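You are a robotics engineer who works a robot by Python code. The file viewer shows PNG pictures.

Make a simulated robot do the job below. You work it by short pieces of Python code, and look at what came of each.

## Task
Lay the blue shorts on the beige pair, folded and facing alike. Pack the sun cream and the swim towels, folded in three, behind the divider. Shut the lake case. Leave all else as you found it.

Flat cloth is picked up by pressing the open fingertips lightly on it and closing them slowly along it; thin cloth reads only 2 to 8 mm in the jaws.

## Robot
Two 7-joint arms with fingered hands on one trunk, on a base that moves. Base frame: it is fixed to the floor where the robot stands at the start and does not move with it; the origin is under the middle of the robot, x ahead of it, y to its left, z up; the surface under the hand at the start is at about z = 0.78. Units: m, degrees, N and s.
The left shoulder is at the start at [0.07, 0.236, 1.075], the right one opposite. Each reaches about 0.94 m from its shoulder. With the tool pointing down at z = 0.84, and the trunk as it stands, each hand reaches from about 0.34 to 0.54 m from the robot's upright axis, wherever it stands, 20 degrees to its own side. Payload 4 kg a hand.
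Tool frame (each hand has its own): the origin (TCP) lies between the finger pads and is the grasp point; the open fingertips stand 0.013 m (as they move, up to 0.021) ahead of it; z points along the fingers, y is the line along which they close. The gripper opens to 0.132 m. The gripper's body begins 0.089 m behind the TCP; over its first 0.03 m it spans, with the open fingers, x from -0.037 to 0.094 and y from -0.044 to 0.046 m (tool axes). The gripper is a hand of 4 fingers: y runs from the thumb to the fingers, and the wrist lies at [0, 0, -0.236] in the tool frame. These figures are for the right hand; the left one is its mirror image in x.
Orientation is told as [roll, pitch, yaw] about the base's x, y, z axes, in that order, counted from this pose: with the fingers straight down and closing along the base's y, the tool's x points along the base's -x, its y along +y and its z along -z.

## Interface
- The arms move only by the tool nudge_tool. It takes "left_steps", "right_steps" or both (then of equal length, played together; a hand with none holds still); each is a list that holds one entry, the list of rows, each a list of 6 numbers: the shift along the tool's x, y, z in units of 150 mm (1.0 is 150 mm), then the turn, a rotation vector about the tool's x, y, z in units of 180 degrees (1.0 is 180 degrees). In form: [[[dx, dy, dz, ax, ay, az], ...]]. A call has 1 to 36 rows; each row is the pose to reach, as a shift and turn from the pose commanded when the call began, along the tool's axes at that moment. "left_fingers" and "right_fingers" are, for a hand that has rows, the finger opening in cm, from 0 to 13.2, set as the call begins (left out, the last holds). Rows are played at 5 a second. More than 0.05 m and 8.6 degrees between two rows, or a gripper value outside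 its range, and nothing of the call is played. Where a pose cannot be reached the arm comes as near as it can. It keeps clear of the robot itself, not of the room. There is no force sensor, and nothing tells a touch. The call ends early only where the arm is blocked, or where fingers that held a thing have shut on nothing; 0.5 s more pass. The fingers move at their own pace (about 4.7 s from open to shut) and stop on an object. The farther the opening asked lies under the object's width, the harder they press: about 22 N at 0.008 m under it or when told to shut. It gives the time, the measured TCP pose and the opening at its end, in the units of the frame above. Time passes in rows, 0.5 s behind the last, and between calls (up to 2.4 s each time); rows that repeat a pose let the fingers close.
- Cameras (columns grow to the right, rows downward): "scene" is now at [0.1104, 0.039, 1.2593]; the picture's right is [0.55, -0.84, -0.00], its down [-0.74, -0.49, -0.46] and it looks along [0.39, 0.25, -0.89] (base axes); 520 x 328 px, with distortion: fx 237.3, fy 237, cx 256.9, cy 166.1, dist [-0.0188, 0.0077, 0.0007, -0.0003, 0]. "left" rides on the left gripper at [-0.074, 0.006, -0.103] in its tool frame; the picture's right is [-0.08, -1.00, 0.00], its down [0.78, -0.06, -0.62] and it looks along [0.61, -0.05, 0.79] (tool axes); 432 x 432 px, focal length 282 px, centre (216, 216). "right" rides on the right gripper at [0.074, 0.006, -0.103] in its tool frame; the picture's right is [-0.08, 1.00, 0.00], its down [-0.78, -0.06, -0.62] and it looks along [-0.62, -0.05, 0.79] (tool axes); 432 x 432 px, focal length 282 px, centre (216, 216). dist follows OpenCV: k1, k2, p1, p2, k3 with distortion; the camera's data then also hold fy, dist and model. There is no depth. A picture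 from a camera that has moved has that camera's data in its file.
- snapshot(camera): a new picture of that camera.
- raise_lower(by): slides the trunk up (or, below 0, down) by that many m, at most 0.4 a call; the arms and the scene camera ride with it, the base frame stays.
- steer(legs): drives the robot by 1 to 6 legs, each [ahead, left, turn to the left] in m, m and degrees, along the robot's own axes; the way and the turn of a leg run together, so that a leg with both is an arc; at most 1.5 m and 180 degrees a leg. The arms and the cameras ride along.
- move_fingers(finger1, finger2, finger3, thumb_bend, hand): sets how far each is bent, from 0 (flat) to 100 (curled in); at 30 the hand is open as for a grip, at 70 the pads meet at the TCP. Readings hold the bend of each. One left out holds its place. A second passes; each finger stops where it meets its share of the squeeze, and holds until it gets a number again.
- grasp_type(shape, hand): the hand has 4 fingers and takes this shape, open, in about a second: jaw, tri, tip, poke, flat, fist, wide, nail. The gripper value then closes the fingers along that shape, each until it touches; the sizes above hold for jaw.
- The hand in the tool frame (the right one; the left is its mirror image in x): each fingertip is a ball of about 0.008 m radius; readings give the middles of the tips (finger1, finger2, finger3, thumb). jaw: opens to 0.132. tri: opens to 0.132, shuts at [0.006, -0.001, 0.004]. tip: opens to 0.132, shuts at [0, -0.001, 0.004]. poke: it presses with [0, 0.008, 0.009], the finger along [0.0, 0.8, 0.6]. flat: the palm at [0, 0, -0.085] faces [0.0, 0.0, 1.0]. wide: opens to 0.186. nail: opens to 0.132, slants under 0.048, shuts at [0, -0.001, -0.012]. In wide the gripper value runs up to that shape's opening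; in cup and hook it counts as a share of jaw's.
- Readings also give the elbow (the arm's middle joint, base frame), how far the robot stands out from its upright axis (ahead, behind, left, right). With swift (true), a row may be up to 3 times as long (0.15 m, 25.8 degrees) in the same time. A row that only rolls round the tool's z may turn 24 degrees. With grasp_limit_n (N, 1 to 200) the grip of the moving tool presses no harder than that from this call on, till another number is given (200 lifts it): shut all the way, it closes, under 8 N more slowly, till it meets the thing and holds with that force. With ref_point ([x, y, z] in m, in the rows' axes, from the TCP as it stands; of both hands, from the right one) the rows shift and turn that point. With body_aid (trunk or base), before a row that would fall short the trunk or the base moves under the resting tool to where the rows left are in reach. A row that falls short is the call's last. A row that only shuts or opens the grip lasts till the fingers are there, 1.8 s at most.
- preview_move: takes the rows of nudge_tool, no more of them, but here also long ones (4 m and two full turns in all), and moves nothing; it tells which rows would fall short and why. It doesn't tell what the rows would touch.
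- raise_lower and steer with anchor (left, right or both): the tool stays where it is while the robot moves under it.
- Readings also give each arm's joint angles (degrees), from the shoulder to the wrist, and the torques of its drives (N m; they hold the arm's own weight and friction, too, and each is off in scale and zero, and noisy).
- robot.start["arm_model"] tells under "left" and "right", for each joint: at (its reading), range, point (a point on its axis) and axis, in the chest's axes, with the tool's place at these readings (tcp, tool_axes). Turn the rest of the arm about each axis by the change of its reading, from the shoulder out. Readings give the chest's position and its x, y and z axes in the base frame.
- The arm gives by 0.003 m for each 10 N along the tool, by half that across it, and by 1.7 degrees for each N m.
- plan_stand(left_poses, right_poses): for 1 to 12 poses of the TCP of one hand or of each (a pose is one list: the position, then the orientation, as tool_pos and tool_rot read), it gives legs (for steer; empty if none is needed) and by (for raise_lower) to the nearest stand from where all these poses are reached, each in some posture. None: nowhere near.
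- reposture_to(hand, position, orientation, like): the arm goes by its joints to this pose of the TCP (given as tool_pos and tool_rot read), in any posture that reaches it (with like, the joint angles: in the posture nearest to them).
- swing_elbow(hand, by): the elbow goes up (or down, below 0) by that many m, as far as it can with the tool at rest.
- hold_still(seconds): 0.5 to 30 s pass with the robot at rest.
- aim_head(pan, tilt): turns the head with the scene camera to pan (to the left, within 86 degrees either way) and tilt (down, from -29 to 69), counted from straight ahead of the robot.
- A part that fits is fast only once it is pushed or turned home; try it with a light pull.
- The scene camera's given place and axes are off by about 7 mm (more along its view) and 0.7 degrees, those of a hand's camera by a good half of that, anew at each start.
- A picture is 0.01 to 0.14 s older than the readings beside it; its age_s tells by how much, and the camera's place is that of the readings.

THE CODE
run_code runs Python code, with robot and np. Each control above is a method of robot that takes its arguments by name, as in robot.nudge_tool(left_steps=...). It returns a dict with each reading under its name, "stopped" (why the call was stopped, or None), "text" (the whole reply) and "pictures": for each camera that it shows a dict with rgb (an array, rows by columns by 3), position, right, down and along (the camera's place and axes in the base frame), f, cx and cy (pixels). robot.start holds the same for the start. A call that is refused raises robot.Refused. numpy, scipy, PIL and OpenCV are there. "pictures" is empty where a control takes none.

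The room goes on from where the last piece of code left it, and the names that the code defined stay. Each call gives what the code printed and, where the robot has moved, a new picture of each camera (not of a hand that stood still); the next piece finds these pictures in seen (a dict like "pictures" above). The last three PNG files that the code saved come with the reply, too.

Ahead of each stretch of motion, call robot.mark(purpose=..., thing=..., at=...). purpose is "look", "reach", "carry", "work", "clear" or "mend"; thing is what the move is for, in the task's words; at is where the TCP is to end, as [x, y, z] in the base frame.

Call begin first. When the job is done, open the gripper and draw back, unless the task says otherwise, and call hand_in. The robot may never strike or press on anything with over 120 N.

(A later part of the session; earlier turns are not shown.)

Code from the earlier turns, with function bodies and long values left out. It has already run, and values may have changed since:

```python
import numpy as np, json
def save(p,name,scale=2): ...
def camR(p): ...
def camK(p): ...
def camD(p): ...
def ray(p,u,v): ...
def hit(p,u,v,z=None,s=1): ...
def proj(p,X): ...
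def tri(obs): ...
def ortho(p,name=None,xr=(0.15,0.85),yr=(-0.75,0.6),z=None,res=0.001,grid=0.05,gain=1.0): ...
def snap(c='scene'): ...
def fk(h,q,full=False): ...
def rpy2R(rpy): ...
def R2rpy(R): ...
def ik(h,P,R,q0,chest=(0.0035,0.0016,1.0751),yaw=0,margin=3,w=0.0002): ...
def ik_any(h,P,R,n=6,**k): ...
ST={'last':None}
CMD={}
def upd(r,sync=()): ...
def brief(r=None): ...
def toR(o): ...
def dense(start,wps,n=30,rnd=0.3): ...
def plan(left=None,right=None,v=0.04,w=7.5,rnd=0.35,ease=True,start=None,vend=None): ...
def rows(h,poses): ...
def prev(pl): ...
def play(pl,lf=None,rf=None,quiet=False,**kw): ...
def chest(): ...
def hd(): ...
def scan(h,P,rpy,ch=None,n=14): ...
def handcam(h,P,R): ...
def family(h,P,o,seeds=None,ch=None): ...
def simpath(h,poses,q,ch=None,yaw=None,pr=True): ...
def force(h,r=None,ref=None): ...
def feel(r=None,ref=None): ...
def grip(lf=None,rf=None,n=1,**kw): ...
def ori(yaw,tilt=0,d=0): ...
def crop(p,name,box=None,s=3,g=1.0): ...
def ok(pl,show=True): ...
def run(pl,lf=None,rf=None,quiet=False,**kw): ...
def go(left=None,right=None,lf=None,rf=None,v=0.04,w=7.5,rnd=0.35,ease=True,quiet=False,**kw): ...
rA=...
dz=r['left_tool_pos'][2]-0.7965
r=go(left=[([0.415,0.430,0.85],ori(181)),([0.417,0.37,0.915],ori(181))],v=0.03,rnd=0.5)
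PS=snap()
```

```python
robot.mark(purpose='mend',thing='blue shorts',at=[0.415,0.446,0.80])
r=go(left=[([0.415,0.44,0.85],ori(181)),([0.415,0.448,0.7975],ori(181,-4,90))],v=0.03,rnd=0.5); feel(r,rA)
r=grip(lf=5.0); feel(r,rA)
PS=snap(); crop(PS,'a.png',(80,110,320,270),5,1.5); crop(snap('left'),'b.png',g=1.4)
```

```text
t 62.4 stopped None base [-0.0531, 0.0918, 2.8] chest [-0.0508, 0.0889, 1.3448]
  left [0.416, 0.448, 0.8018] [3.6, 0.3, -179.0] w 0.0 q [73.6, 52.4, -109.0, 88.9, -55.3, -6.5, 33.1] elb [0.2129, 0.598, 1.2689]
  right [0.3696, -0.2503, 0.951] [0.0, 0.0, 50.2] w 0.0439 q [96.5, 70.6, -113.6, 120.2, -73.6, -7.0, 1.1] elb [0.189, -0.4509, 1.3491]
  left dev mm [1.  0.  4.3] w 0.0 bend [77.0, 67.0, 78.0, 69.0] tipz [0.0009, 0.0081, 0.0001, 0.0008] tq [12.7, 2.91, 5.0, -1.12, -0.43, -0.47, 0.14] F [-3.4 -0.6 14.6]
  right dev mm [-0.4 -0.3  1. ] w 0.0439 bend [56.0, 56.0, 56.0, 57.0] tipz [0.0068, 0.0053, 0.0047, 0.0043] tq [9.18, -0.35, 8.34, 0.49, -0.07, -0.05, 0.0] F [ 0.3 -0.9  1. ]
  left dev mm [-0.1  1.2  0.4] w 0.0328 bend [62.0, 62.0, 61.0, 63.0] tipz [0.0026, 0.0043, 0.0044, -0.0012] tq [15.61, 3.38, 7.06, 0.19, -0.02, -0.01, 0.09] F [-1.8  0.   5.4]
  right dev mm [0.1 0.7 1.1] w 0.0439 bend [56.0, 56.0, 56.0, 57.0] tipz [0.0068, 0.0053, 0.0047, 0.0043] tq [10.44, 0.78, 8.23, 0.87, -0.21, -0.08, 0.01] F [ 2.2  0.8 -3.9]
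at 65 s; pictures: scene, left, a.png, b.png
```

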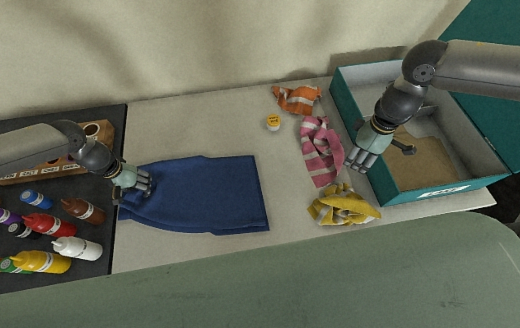

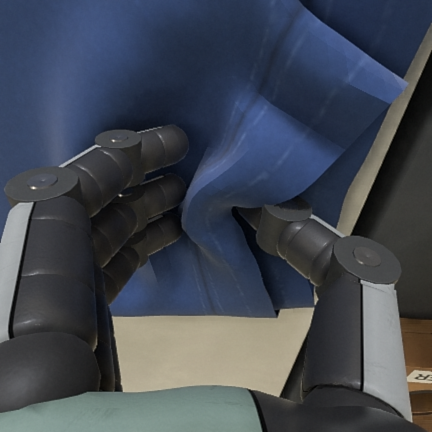

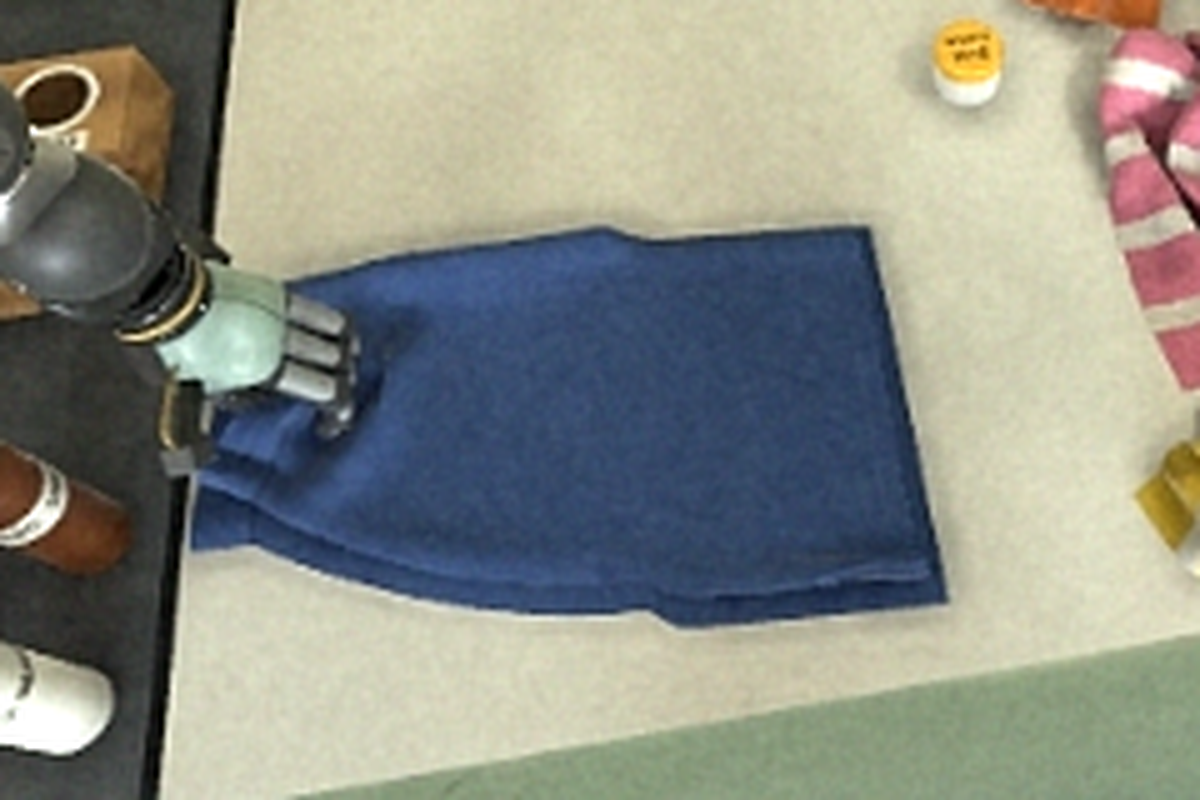

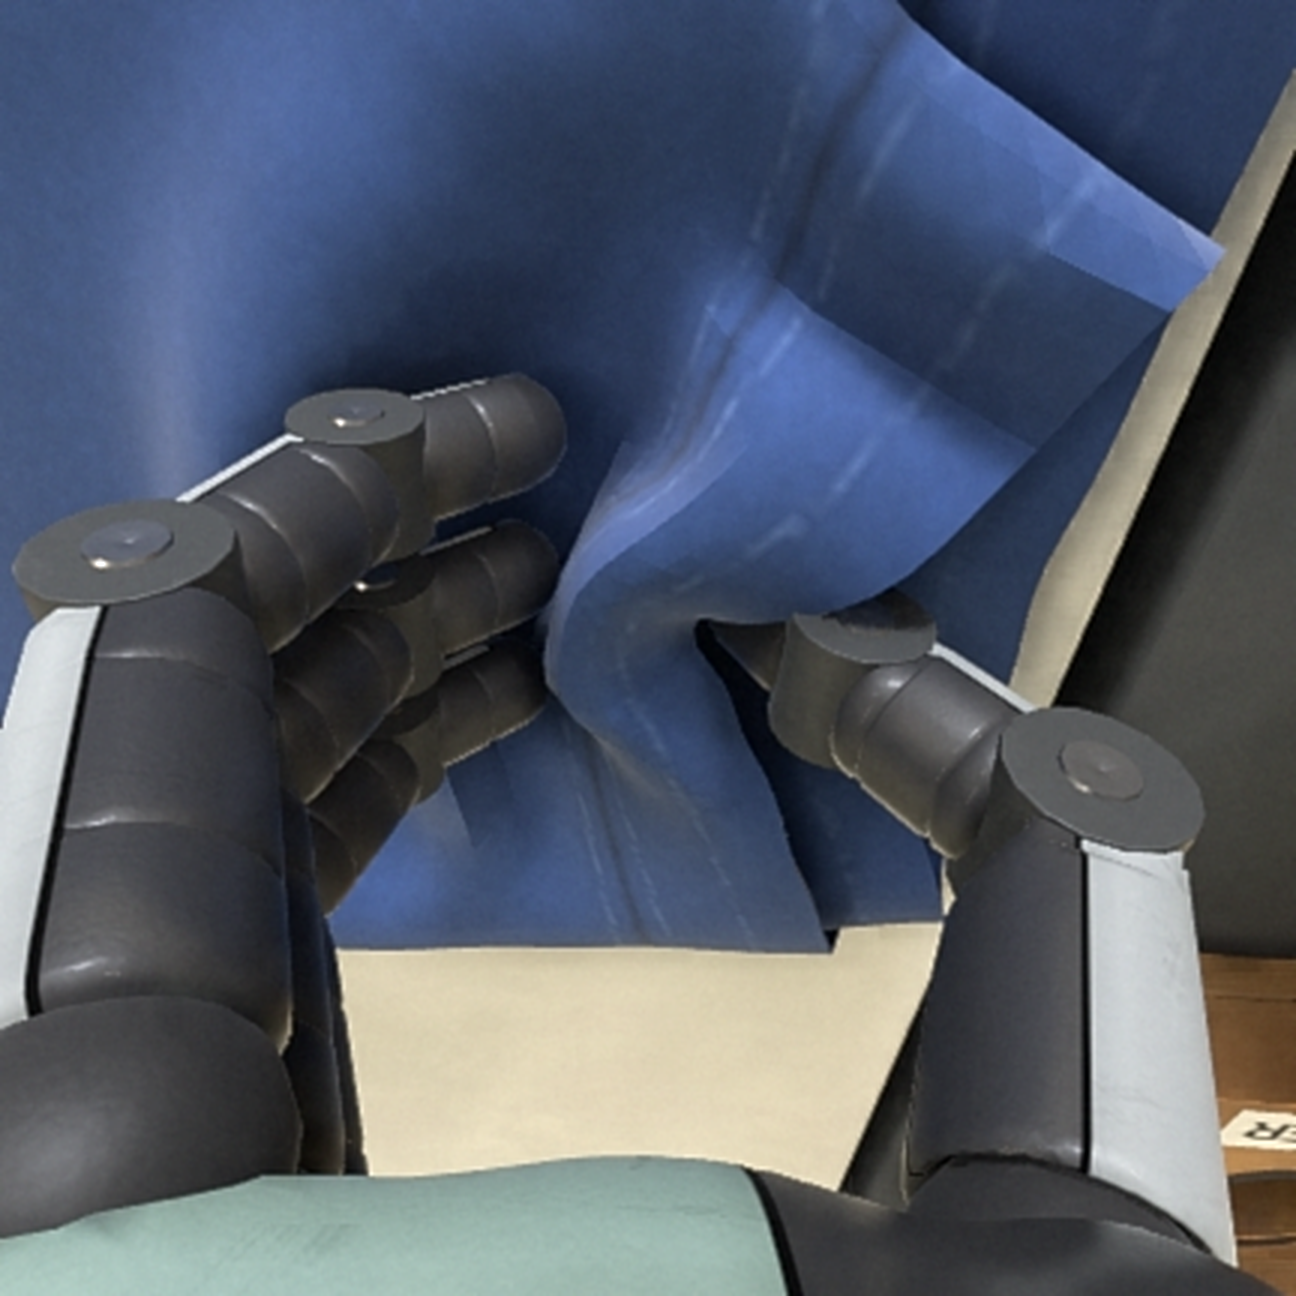

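```python
r=robot.snapshot(camera='left'); print({k:r[k] for k in r if k.startswith('left')})
PL13=r['pictures']['left']
for u,v in [(1290,70),(1165,320),(1045,570),(1012,680),(940,880)]: print('bottom edge',hit(PL13,u,v,0.784,3).round(3))
for u,v in [(1296,100),(1056,710)]: print('table edge',hit(PL13,u,v,0.781,3).round(3))
print('top corner',hit(PL13,1222,250,0.795,3).round(3),hit(PL13,830,950,0.795,3).round(3))
ortho(snap(),'a.png',xr=(0.15,0.7),yr=(-0.15,0.65),z=0.785,gain=1.5,res=0.0007);
```

```text
{}
bottom edge [0.341 0.512 0.784]
bottom edge [0.368 0.511 0.784]
bottom edge [0.407 0.511 0.784]
bottom edge [0.43  0.514 0.784]
bottom edge [0.487 0.519 0.784]
table edge [0.344 0.516 0.781]
table edge [0.438 0.526 0.781]
top corner [0.358 0.508 0.795] [0.501 0.497 0.795]
at 65 s; pictures: a.png
```

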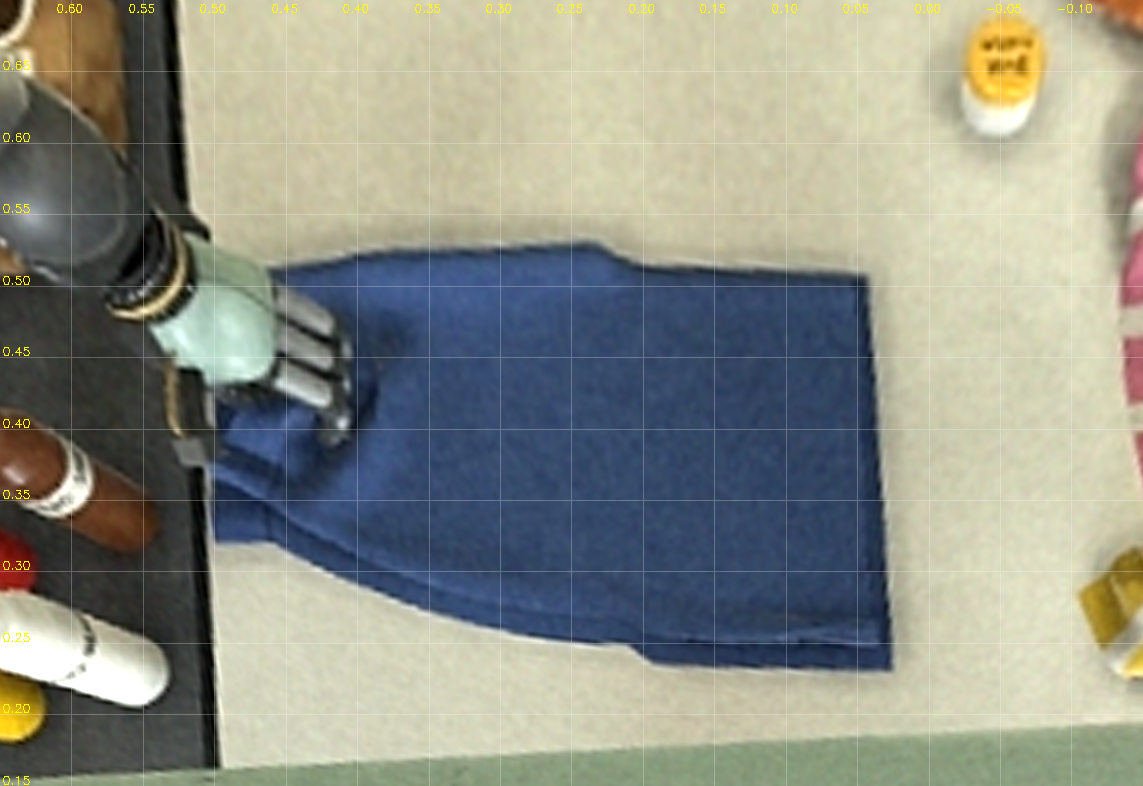

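```python
robot.mark(purpose='mend',thing='blue shorts',at=[0.415,0.478,0.797])
r=go(left=[([0.415,0.452,0.808],None),([0.415,0.478,0.807],None)],lf=4.8,v=0.01,quiet=True); rA=r; feel(r,rA); print(r['left_fingertips'])
crop(snap('left'),'b.png',g=1.4)
```

```text
left dev mm [-0.2  0.5  0.4] w 0.0473 bend [56.0, 56.0, 56.0, 56.0] tipz [0.0052, 0.0048, 0.0055, 0.0045] tq [16.13, 2.76, 7.31, -0.12, -0.11, -0.22, 0.14] F [-0. -0. -0.]
  right dev mm [-0.1  0.7  1.1] w 0.0439 bend [56.0, 56.0, 56.0, 57.0] tipz [0.0068, 0.0053, 0.0047, 0.0043] tq [10.33, 0.22, 7.81, 0.44, -0.04, 0.0, 0.09] F [-0. -0. -0.]
[[-0.0232, 0.032, 0.0052], [-0.0004, 0.0317, 0.0048], [0.0228, 0.0307, 0.0055], [-0.0009, -0.0326, 0.0045]]
at 66 s; pictures: scene, left, b.png
```

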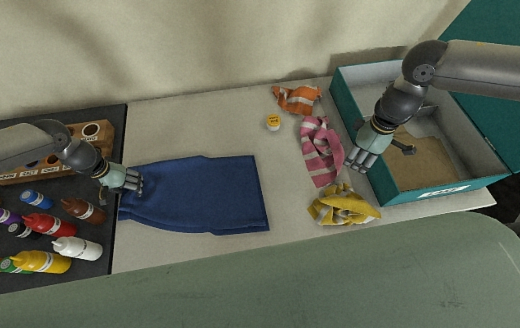

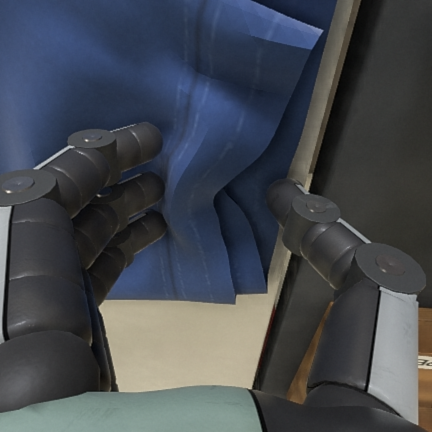

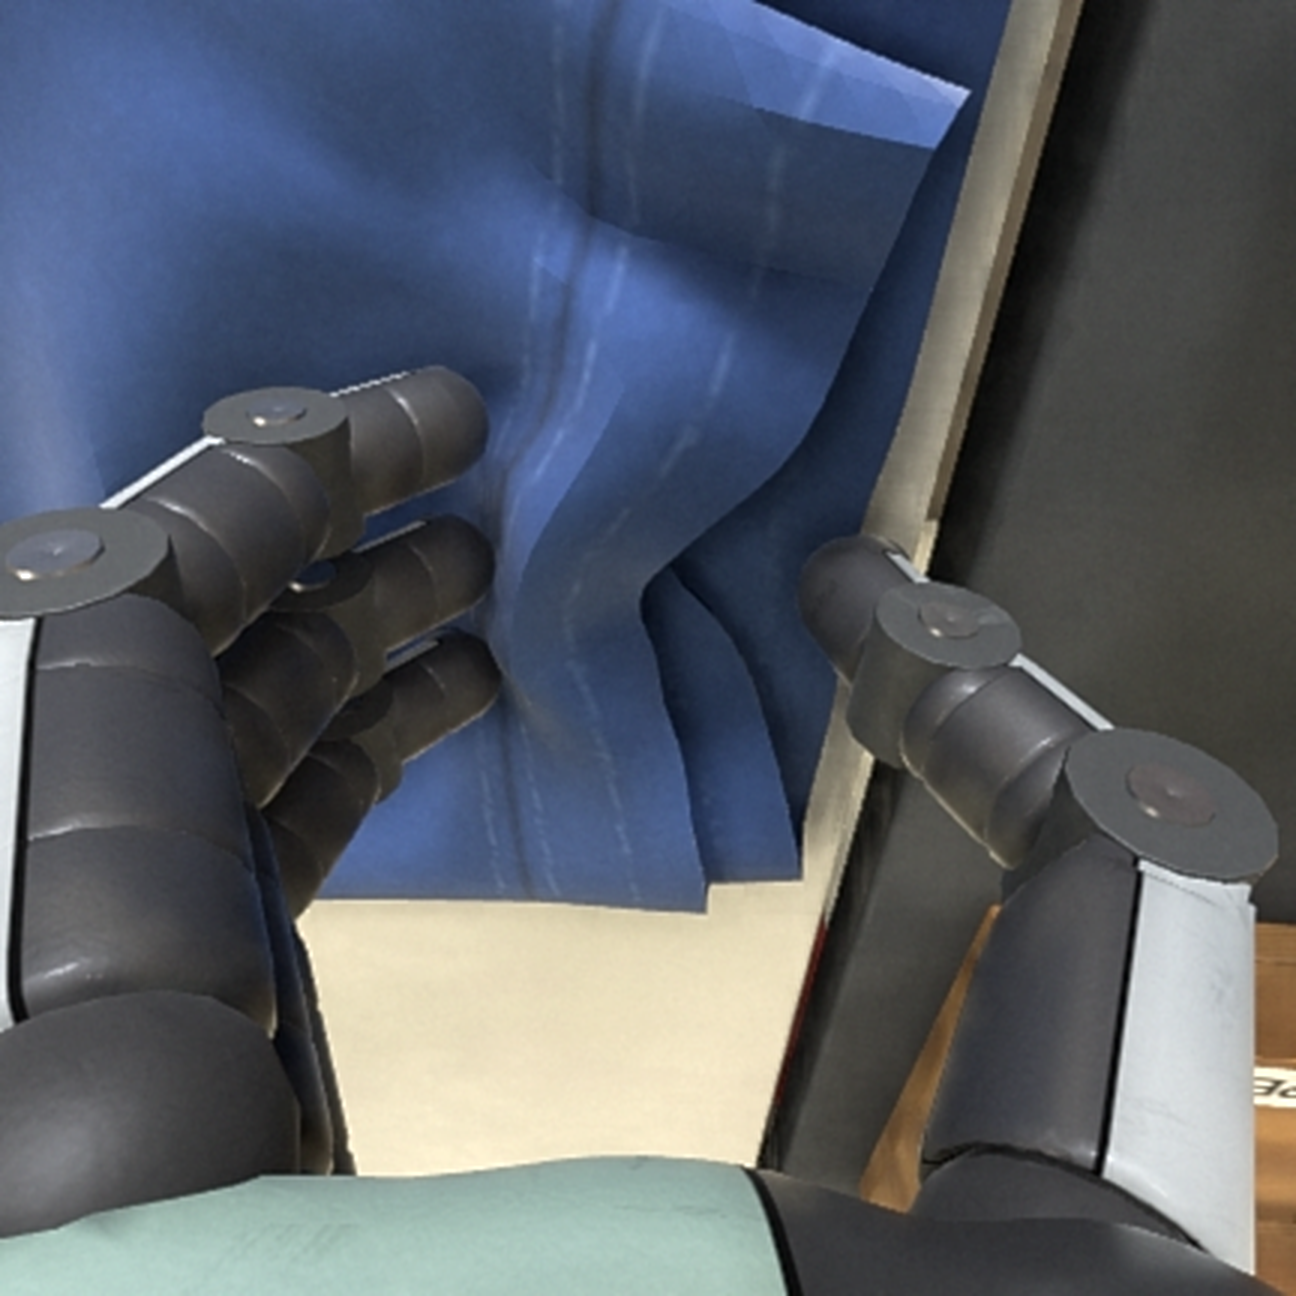

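```python
r=go(left=[([0.415,0.478,0.7945],None)],v=0.01,quiet=True); feel(r,rA)
def sweep(h,dp,n=9):
    p,R=CMD[h]; return [(p+np.array(dp)*min(1,(i+1)/n),R) for i in range(n+1)]
r=run({'left':sweep('left',[0,-0.02,0])},lf=0,quiet=True); feel(r,rA); print(r['left_fingertips'])
crop(snap('left'),'b.png',g=1.4)
```

```text
left dev mm [0.  1.  2.9] w 0.0473 bend [56.0, 56.0, 56.0, 56.0] tipz [0.0052, 0.0048, 0.0055, 0.0045] tq [14.52, 2.62, 6.22, -0.33, -0.05, -0.12, 0.11] F [-0.1 -0.   4.1]
  right dev mm [-0.3  0.4  1.1] w 0.0439 bend [56.0, 56.0, 56.0, 57.0] tipz [0.0068, 0.0053, 0.0047, 0.0043] tq [10.31, -0.3, 8.46, 0.33, -0.1, -0.02, 0.06] F [-0.7 -0.6  0.1]
  left dev mm [ 1.4 -1.   5. ] w 0.0133 bend [71.0, 68.0, 70.0, 61.0] tipz [0.0063, 0.0052, 0.006, 0.0034] tq [12.45, 3.21, 4.31, -0.76, -0.3, -0.42, 0.13] F [ 0.4 -1.1  8.6]
  right dev mm [-0.2  0.   0.9] w 0.0439 bend [56.0, 56.0, 56.0, 57.0] tipz [0.0068, 0.0053, 0.0047, 0.0043] tq [10.58, -0.33, 8.38, 0.69, -0.1, -0.12, 0.14] F [-0.2 -0.9 -0.9]
[[-0.0233, 0.0025, 0.0063], [0.0007, 0.0103, 0.0052], [0.0227, 0.007, 0.006], [-0.0004, -0.0257, 0.0034]]
at 70 s; pictures: scene, left, b.png
```

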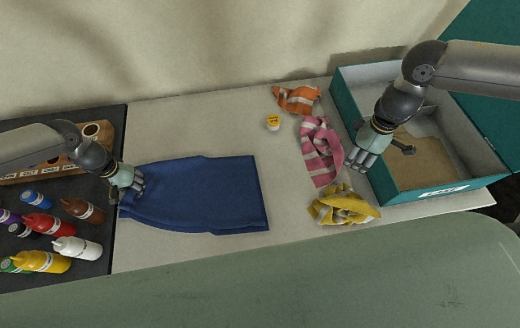

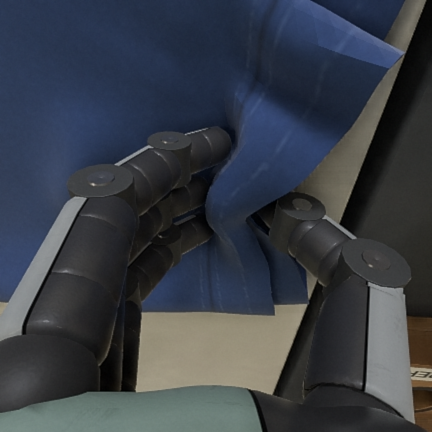

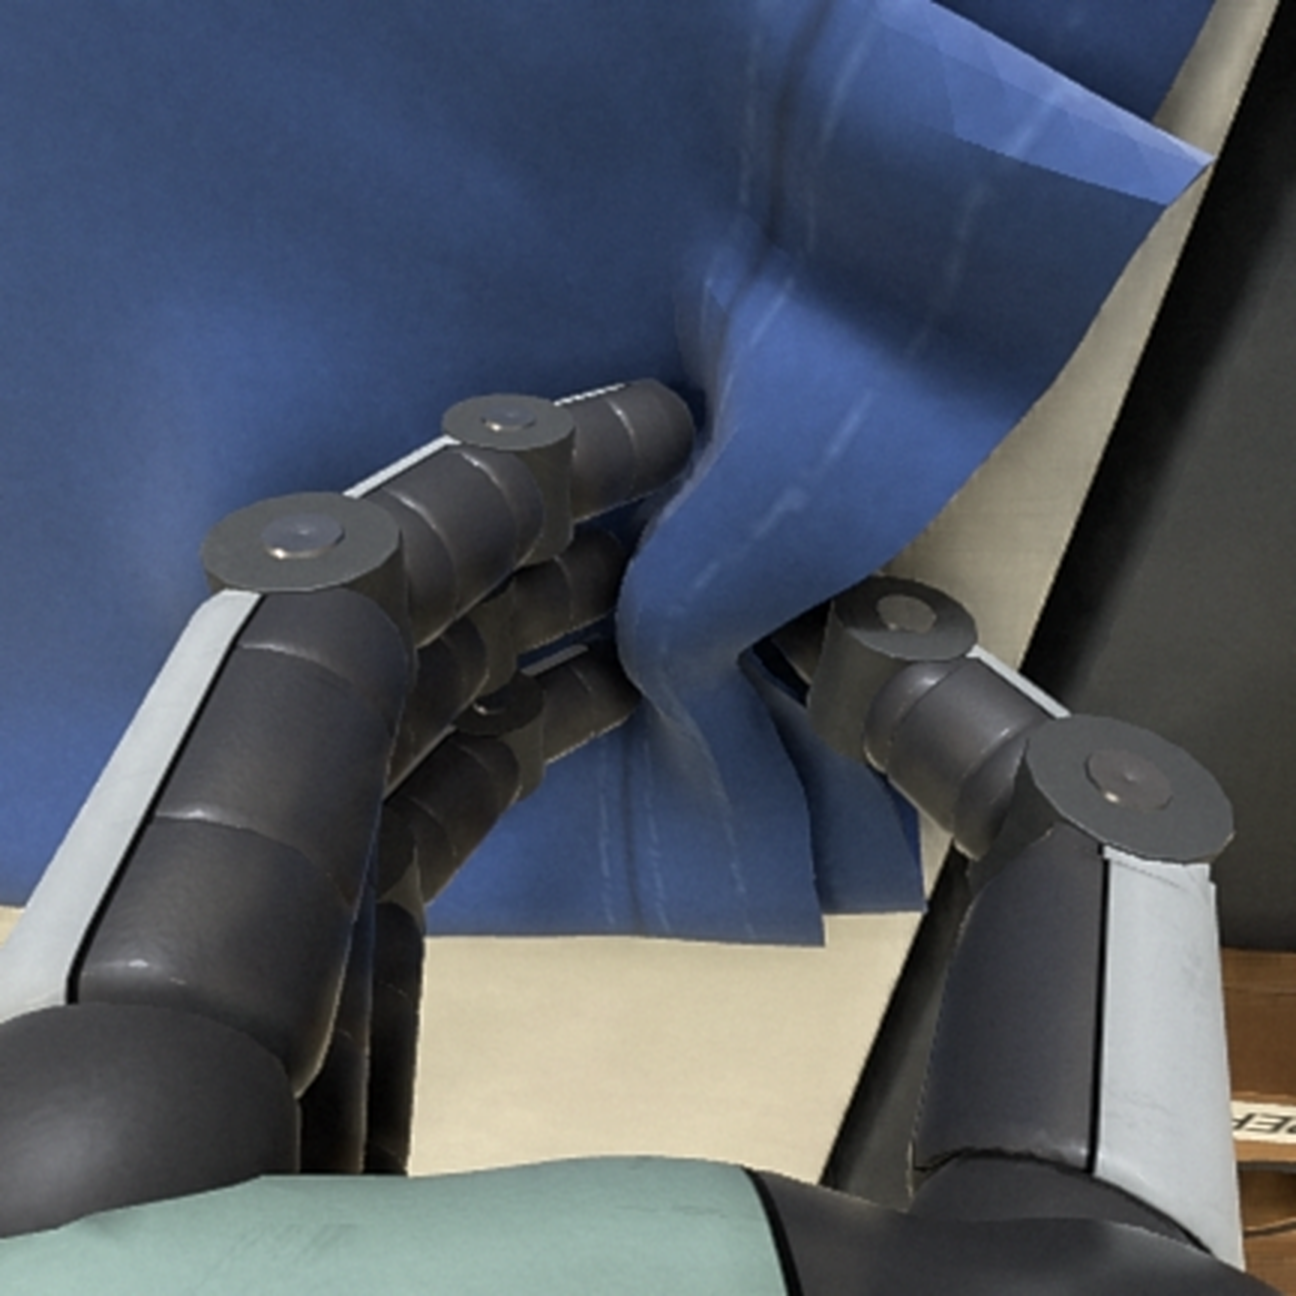

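```python
r=run({'left':sweep('left',[0,-0.003,0.0035],3)+[(CMD['left'][0]+np.array([0,-0.003,0.0035]),CMD['left'][1])]*3},quiet=True); feel(r,rA); print(r['left_fingertips'])
```

```text
left dev mm [0.4 0.8 1.7] w 0.0073 bend [75.0, 71.0, 75.0, 64.0] tipz [0.0028, 0.0039, 0.0025, 0.0019] tq [15.4, 3.45, 6.24, -0.04, -0.18, -0.21, 0.14] F [ 1.1 -0.8  0.6]
  right dev mm [0.1 0.5 1.2] w 0.0439 bend [56.0, 56.0, 56.0, 57.0] tipz [0.0068, 0.0053, 0.0047, 0.0043] tq [9.72, -0.18, 8.62, 0.73, -0.06, -0.14, 0.11] F [-0.3 -1.1  0.5]
[[-0.0229, -0.0043, 0.0028], [0.0008, 0.0069, 0.0039], [0.0222, -0.0026, 0.0025], [0.0008, -0.0172, 0.0019]]
at 71 s; pictures: scene, left
```

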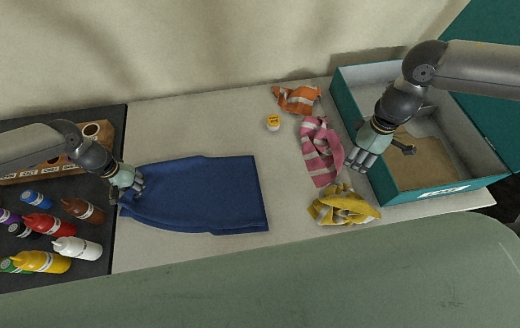

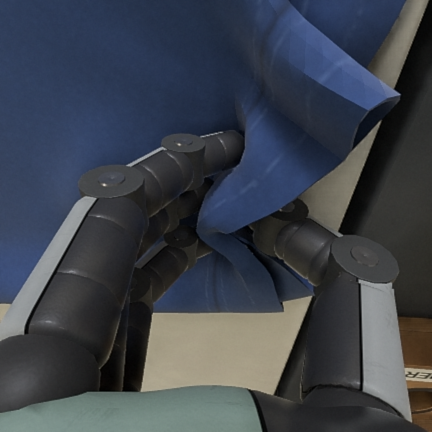

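```python
robot.mark(purpose='work',thing='blue shorts',at=[0.417,0.375,0.915])
r=go(left=[([0.415,0.442,0.85],ori(181)),([0.417,0.375,0.915],ori(181))],v=0.03,rnd=0.5)
PS=snap(); crop(PS,'a.png',(80,110,320,270),5,1.5)
```

```text
t 73.2 stopped None base [-0.053, 0.0919, 2.9] chest [-0.0492, 0.0902, 1.3448]
  left [0.4169, 0.3751, 0.9153] [-0.2, -0.1, -179.0] w 0.0062 q [84.1, 48.4, -103.1, 104.6, -74.1, -8.3, 53.3] elb [0.2419, 0.582, 1.3119]
  right [0.3701, -0.2494, 0.9512] [0.0, 0.1, 50.2] w 0.0439 q [96.5, 70.6, -113.6, 120.3, -73.7, -7.0, 1.1] elb [0.1879, -0.4511, 1.3489]
at 73 s; pictures: scene, left, a.png
```

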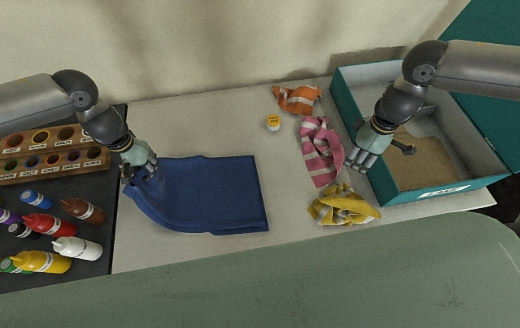

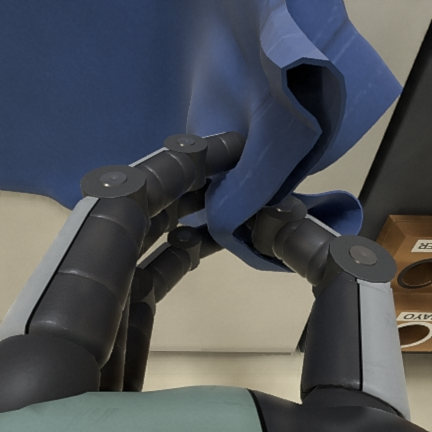

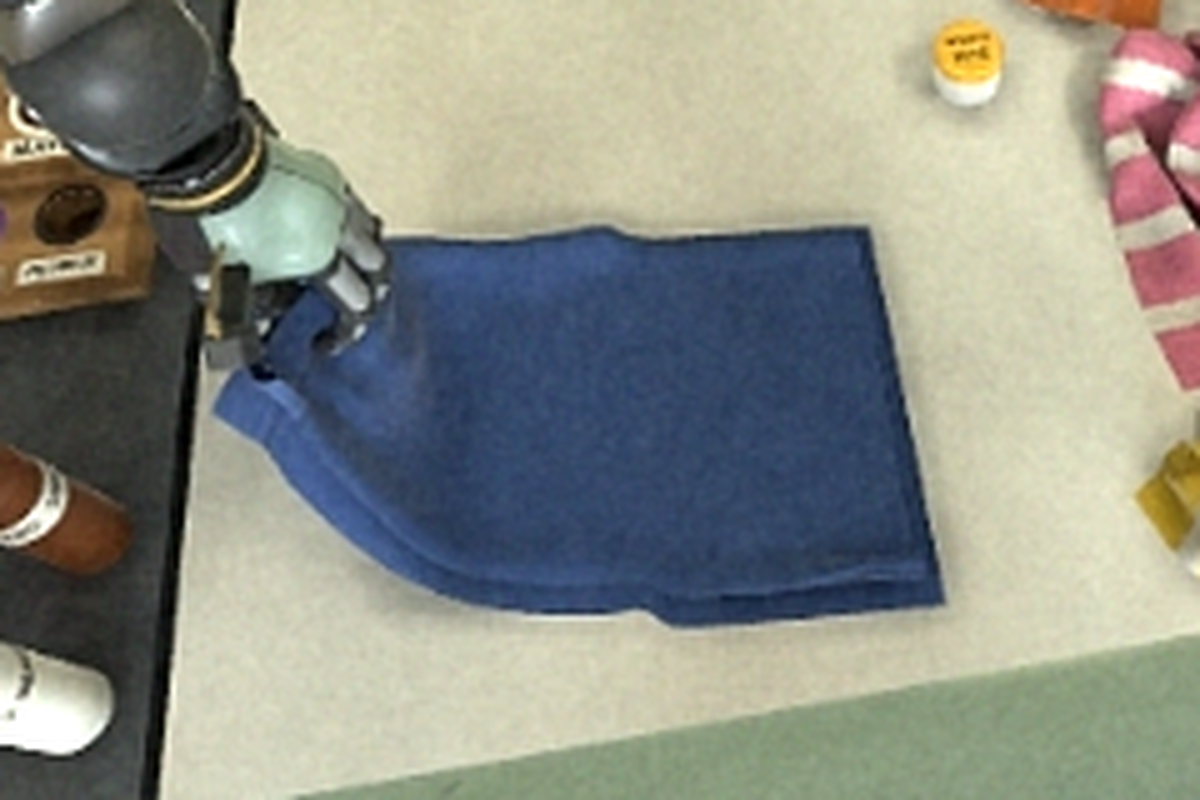

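```python
robot.mark(purpose='work',thing='blue shorts',at=[0.428,0.045,0.825])
r=go(left=[([0.421,0.27,0.965],ori(181)),([0.426,0.115,0.915],ori(182)),([0.428,0.045,0.825],ori(182))],v=0.03,rnd=0.5)
PS=snap(); crop(PS,'a.png',(120,110,360,270),5,1.5); crop(snap('left'),'b.png',g=1.4)
```

```text
t 77.1 stopped None base [-0.0531, 0.0919, 2.8] chest [-0.0491, 0.0879, 1.3494]
  left [0.4286, 0.0457, 0.8235] [-0.2, 0.1, -178.0] w 0.0061 q [77.0, -5.3, -113.2, 69.6, -65.1, -5.0, 75.5] elb [0.338, 0.286, 1.2599]
  right [0.37, -0.2503, 0.9505] [0.0, 0.0, 50.2] w 0.0439 q [97.3, 70.1, -115.6, 120.1, -72.5, -7.3, 1.2] elb [0.1911, -0.4499, 1.355]
at 78 s; pictures: scene, left, a.png, b.png
```

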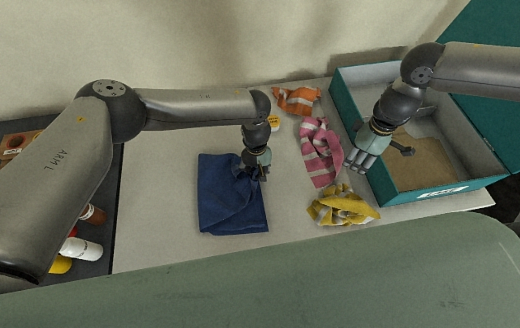

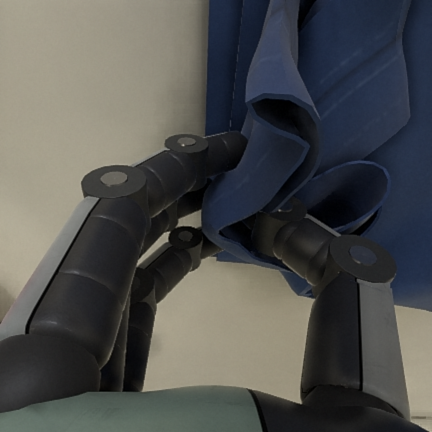

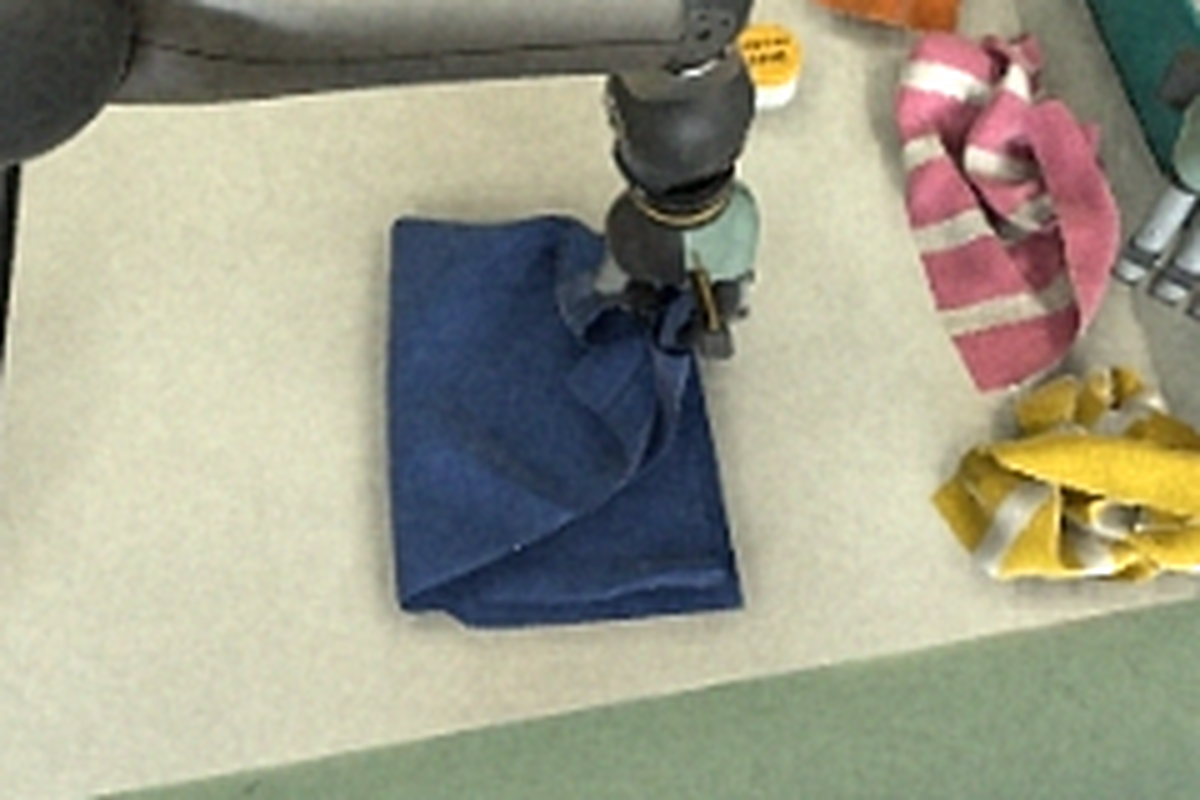

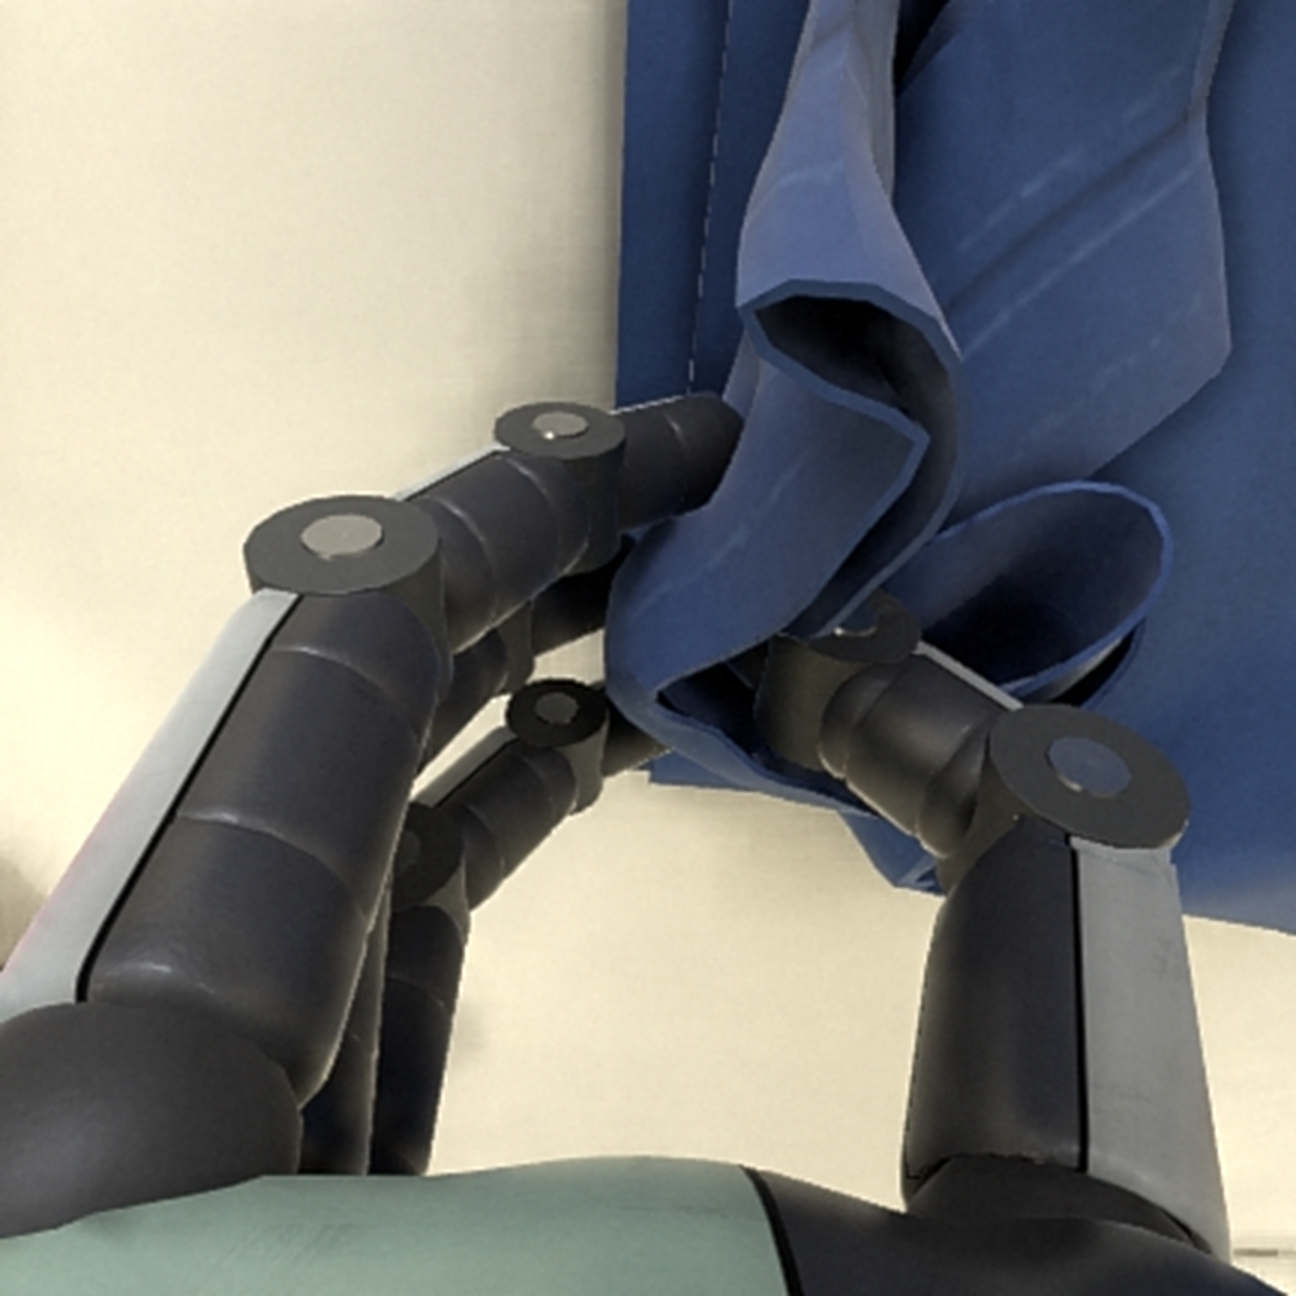

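```python
robot.mark(purpose='clear',thing='blue shorts',at=[0.428,0.042,0.817])
p=CMD['left'][0]
r=run({'left':[(np.array([0.428,0.042,0.817]),ori(182,-min(6,2*(i+1)),90)) for i in range(10)]},lf=5.5); feel(r,rA)
PS=snap(); ortho(PS,'a.png',xr=(0.15,0.65),yr=(-0.15,0.35),z=0.795,gain=1.7,res=0.0005); crop(snap('left'),'b.png',g=1.4)
```

```text
t 79.8 stopped None base [-0.053, 0.0919, 2.9] chest [-0.0491, 0.0881, 1.3494]
  left [0.4281, 0.0432, 0.8157] [5.5, -0.1, -177.9] w 0.0547 q [75.6, -0.6, -112.1, 73.2, -59.6, -6.2, 73.3] elb [0.3381, 0.3141, 1.2518]
  right [0.37, -0.2502, 0.9506] [0.0, 0.0, 50.2] w 0.0439 q [97.3, 70.1, -115.6, 120.1, -72.5, -7.3, 1.2] elb [0.1911, -0.4499, 1.355]
  left dev mm [ 0.1  1.2 -1.3] w 0.0547 bend [53.0, 53.0, 53.0, 53.0] tipz [0.0057, 0.0047, 0.0047, 0.0025] tq [19.03, -2.1, 7.41, -0.19, 0.14, -0.2, 0.15] F [-0.2  3.7 -3.4]
  right dev mm [ 0.  -0.2  0.6] w 0.0439 bend [56.0, 56.0, 56.0, 57.0] tipz [0.0068, 0.0053, 0.0047, 0.0043] tq [10.14, 0.46, 7.48, 1.1, -0.1, -0.15, -0.09] F [ 1.2 -0.2 -0.7]
at 80 s; pictures: scene, left, a.png, b.png
```

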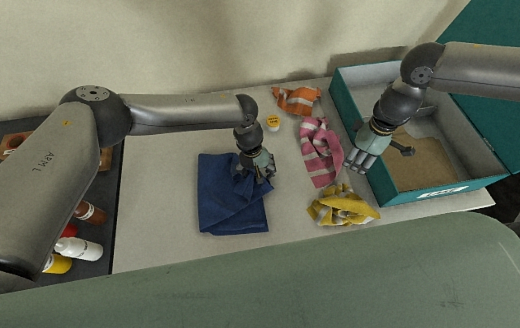

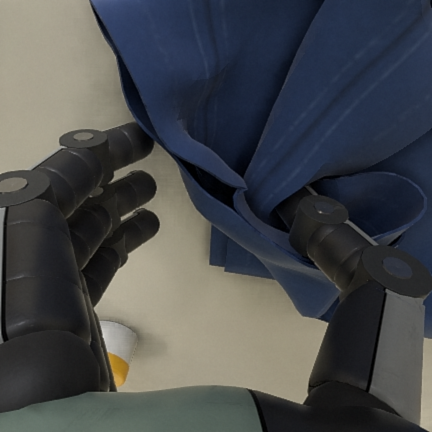

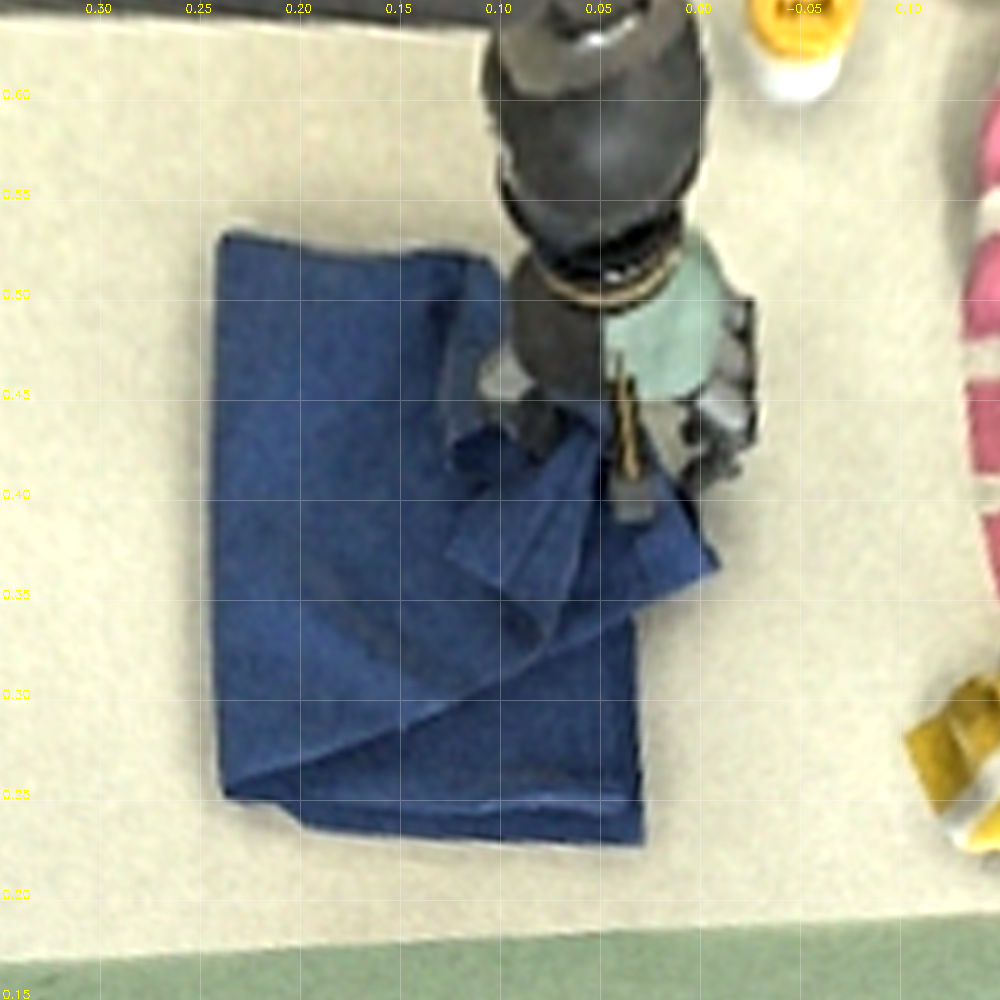

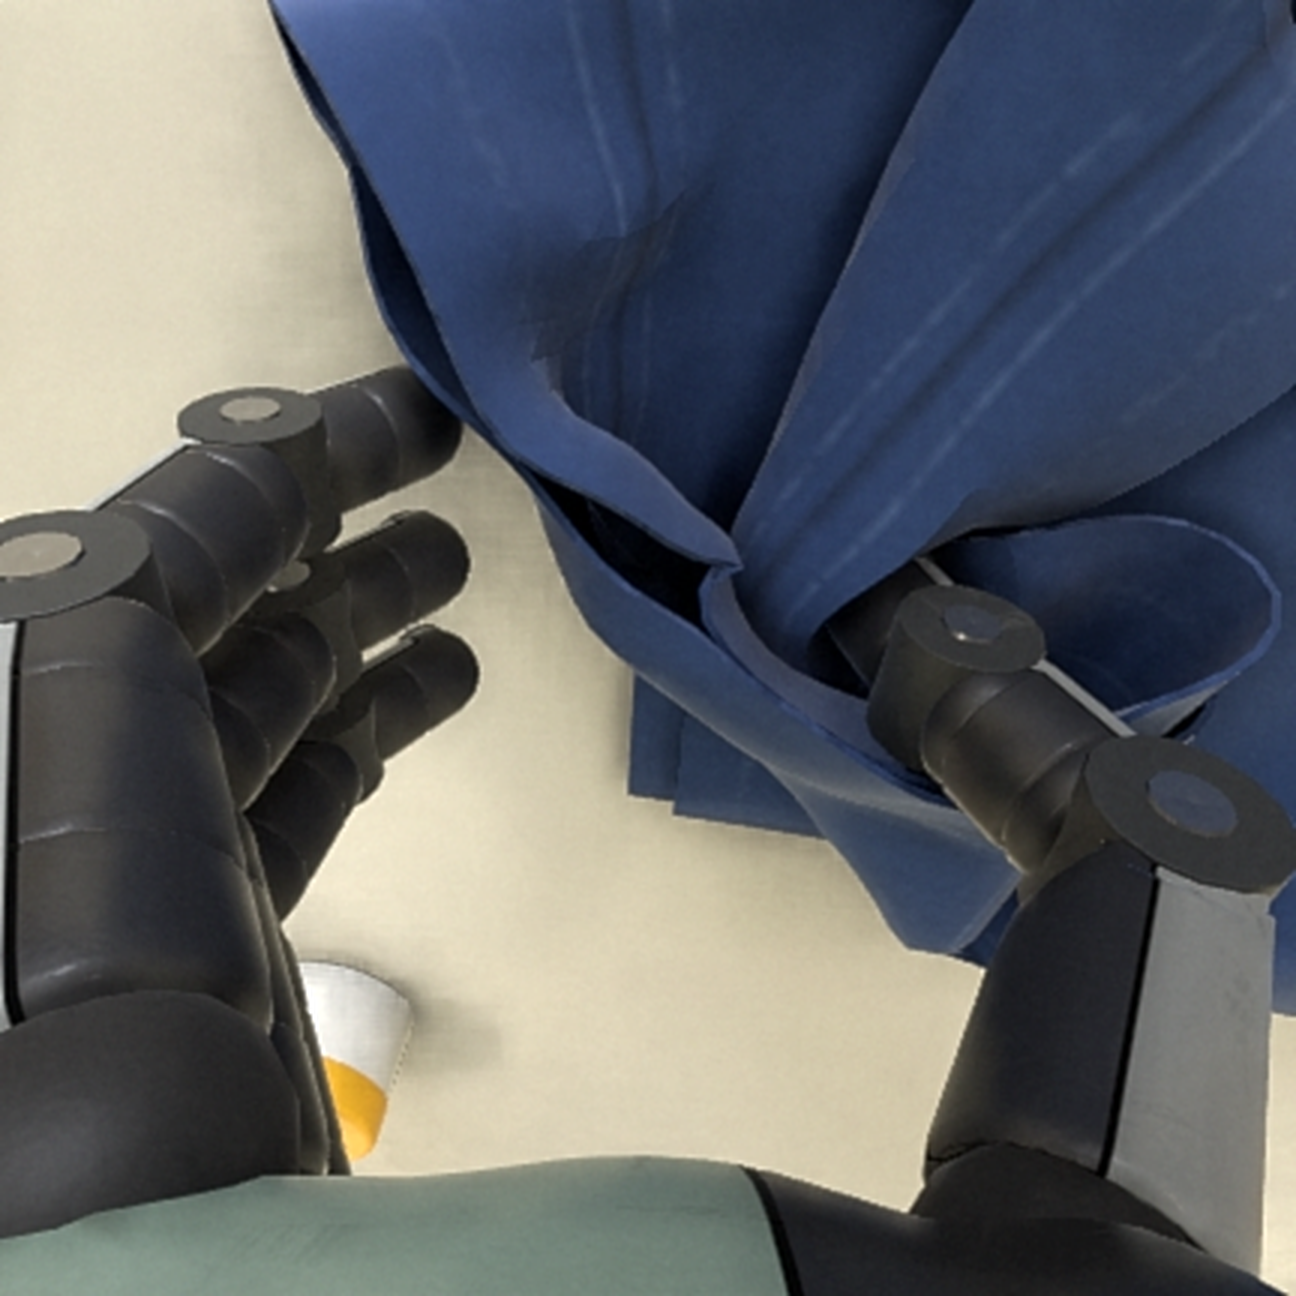

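```python
robot.mark(purpose='work',thing='blue shorts',at=[0.43,-0.075,0.812])
r=go(left=[([0.428,0.035,0.8145],ori(182,-8,90)),([0.430,-0.070,0.810],ori(182,-8,90)),([0.425,-0.065,0.87],ori(182,-8,90))],v=0.017,rnd=0.2)
PS=snap(); ortho(PS,'a.png',xr=(0.15,0.65),yr=(-0.15,0.35),z=0.795,gain=1.7,res=0.0005); crop(snap('left'),'b.png',g=1.4)
```

```text
t 82.4 stopped None base [-0.053, 0.0918, 2.8] chest [-0.0491, 0.0874, 1.3496]
  left [0.4251, -0.0642, 0.8685] [7.8, 0.0, -177.9] w 0.055 q [77.7, -14.1, -107.2, 62.7, -64.3, -2.5, 76.5] elb [0.329, 0.2332, 1.2711]
  right [0.37, -0.2505, 0.9505] [0.0, 0.0, 50.2] w 0.0439 q [97.3, 70.1, -115.6, 120.1, -72.5, -7.3, 1.3] elb [0.1911, -0.4499, 1.355]
at 82 s; pictures: scene, left, a.png, b.png
```

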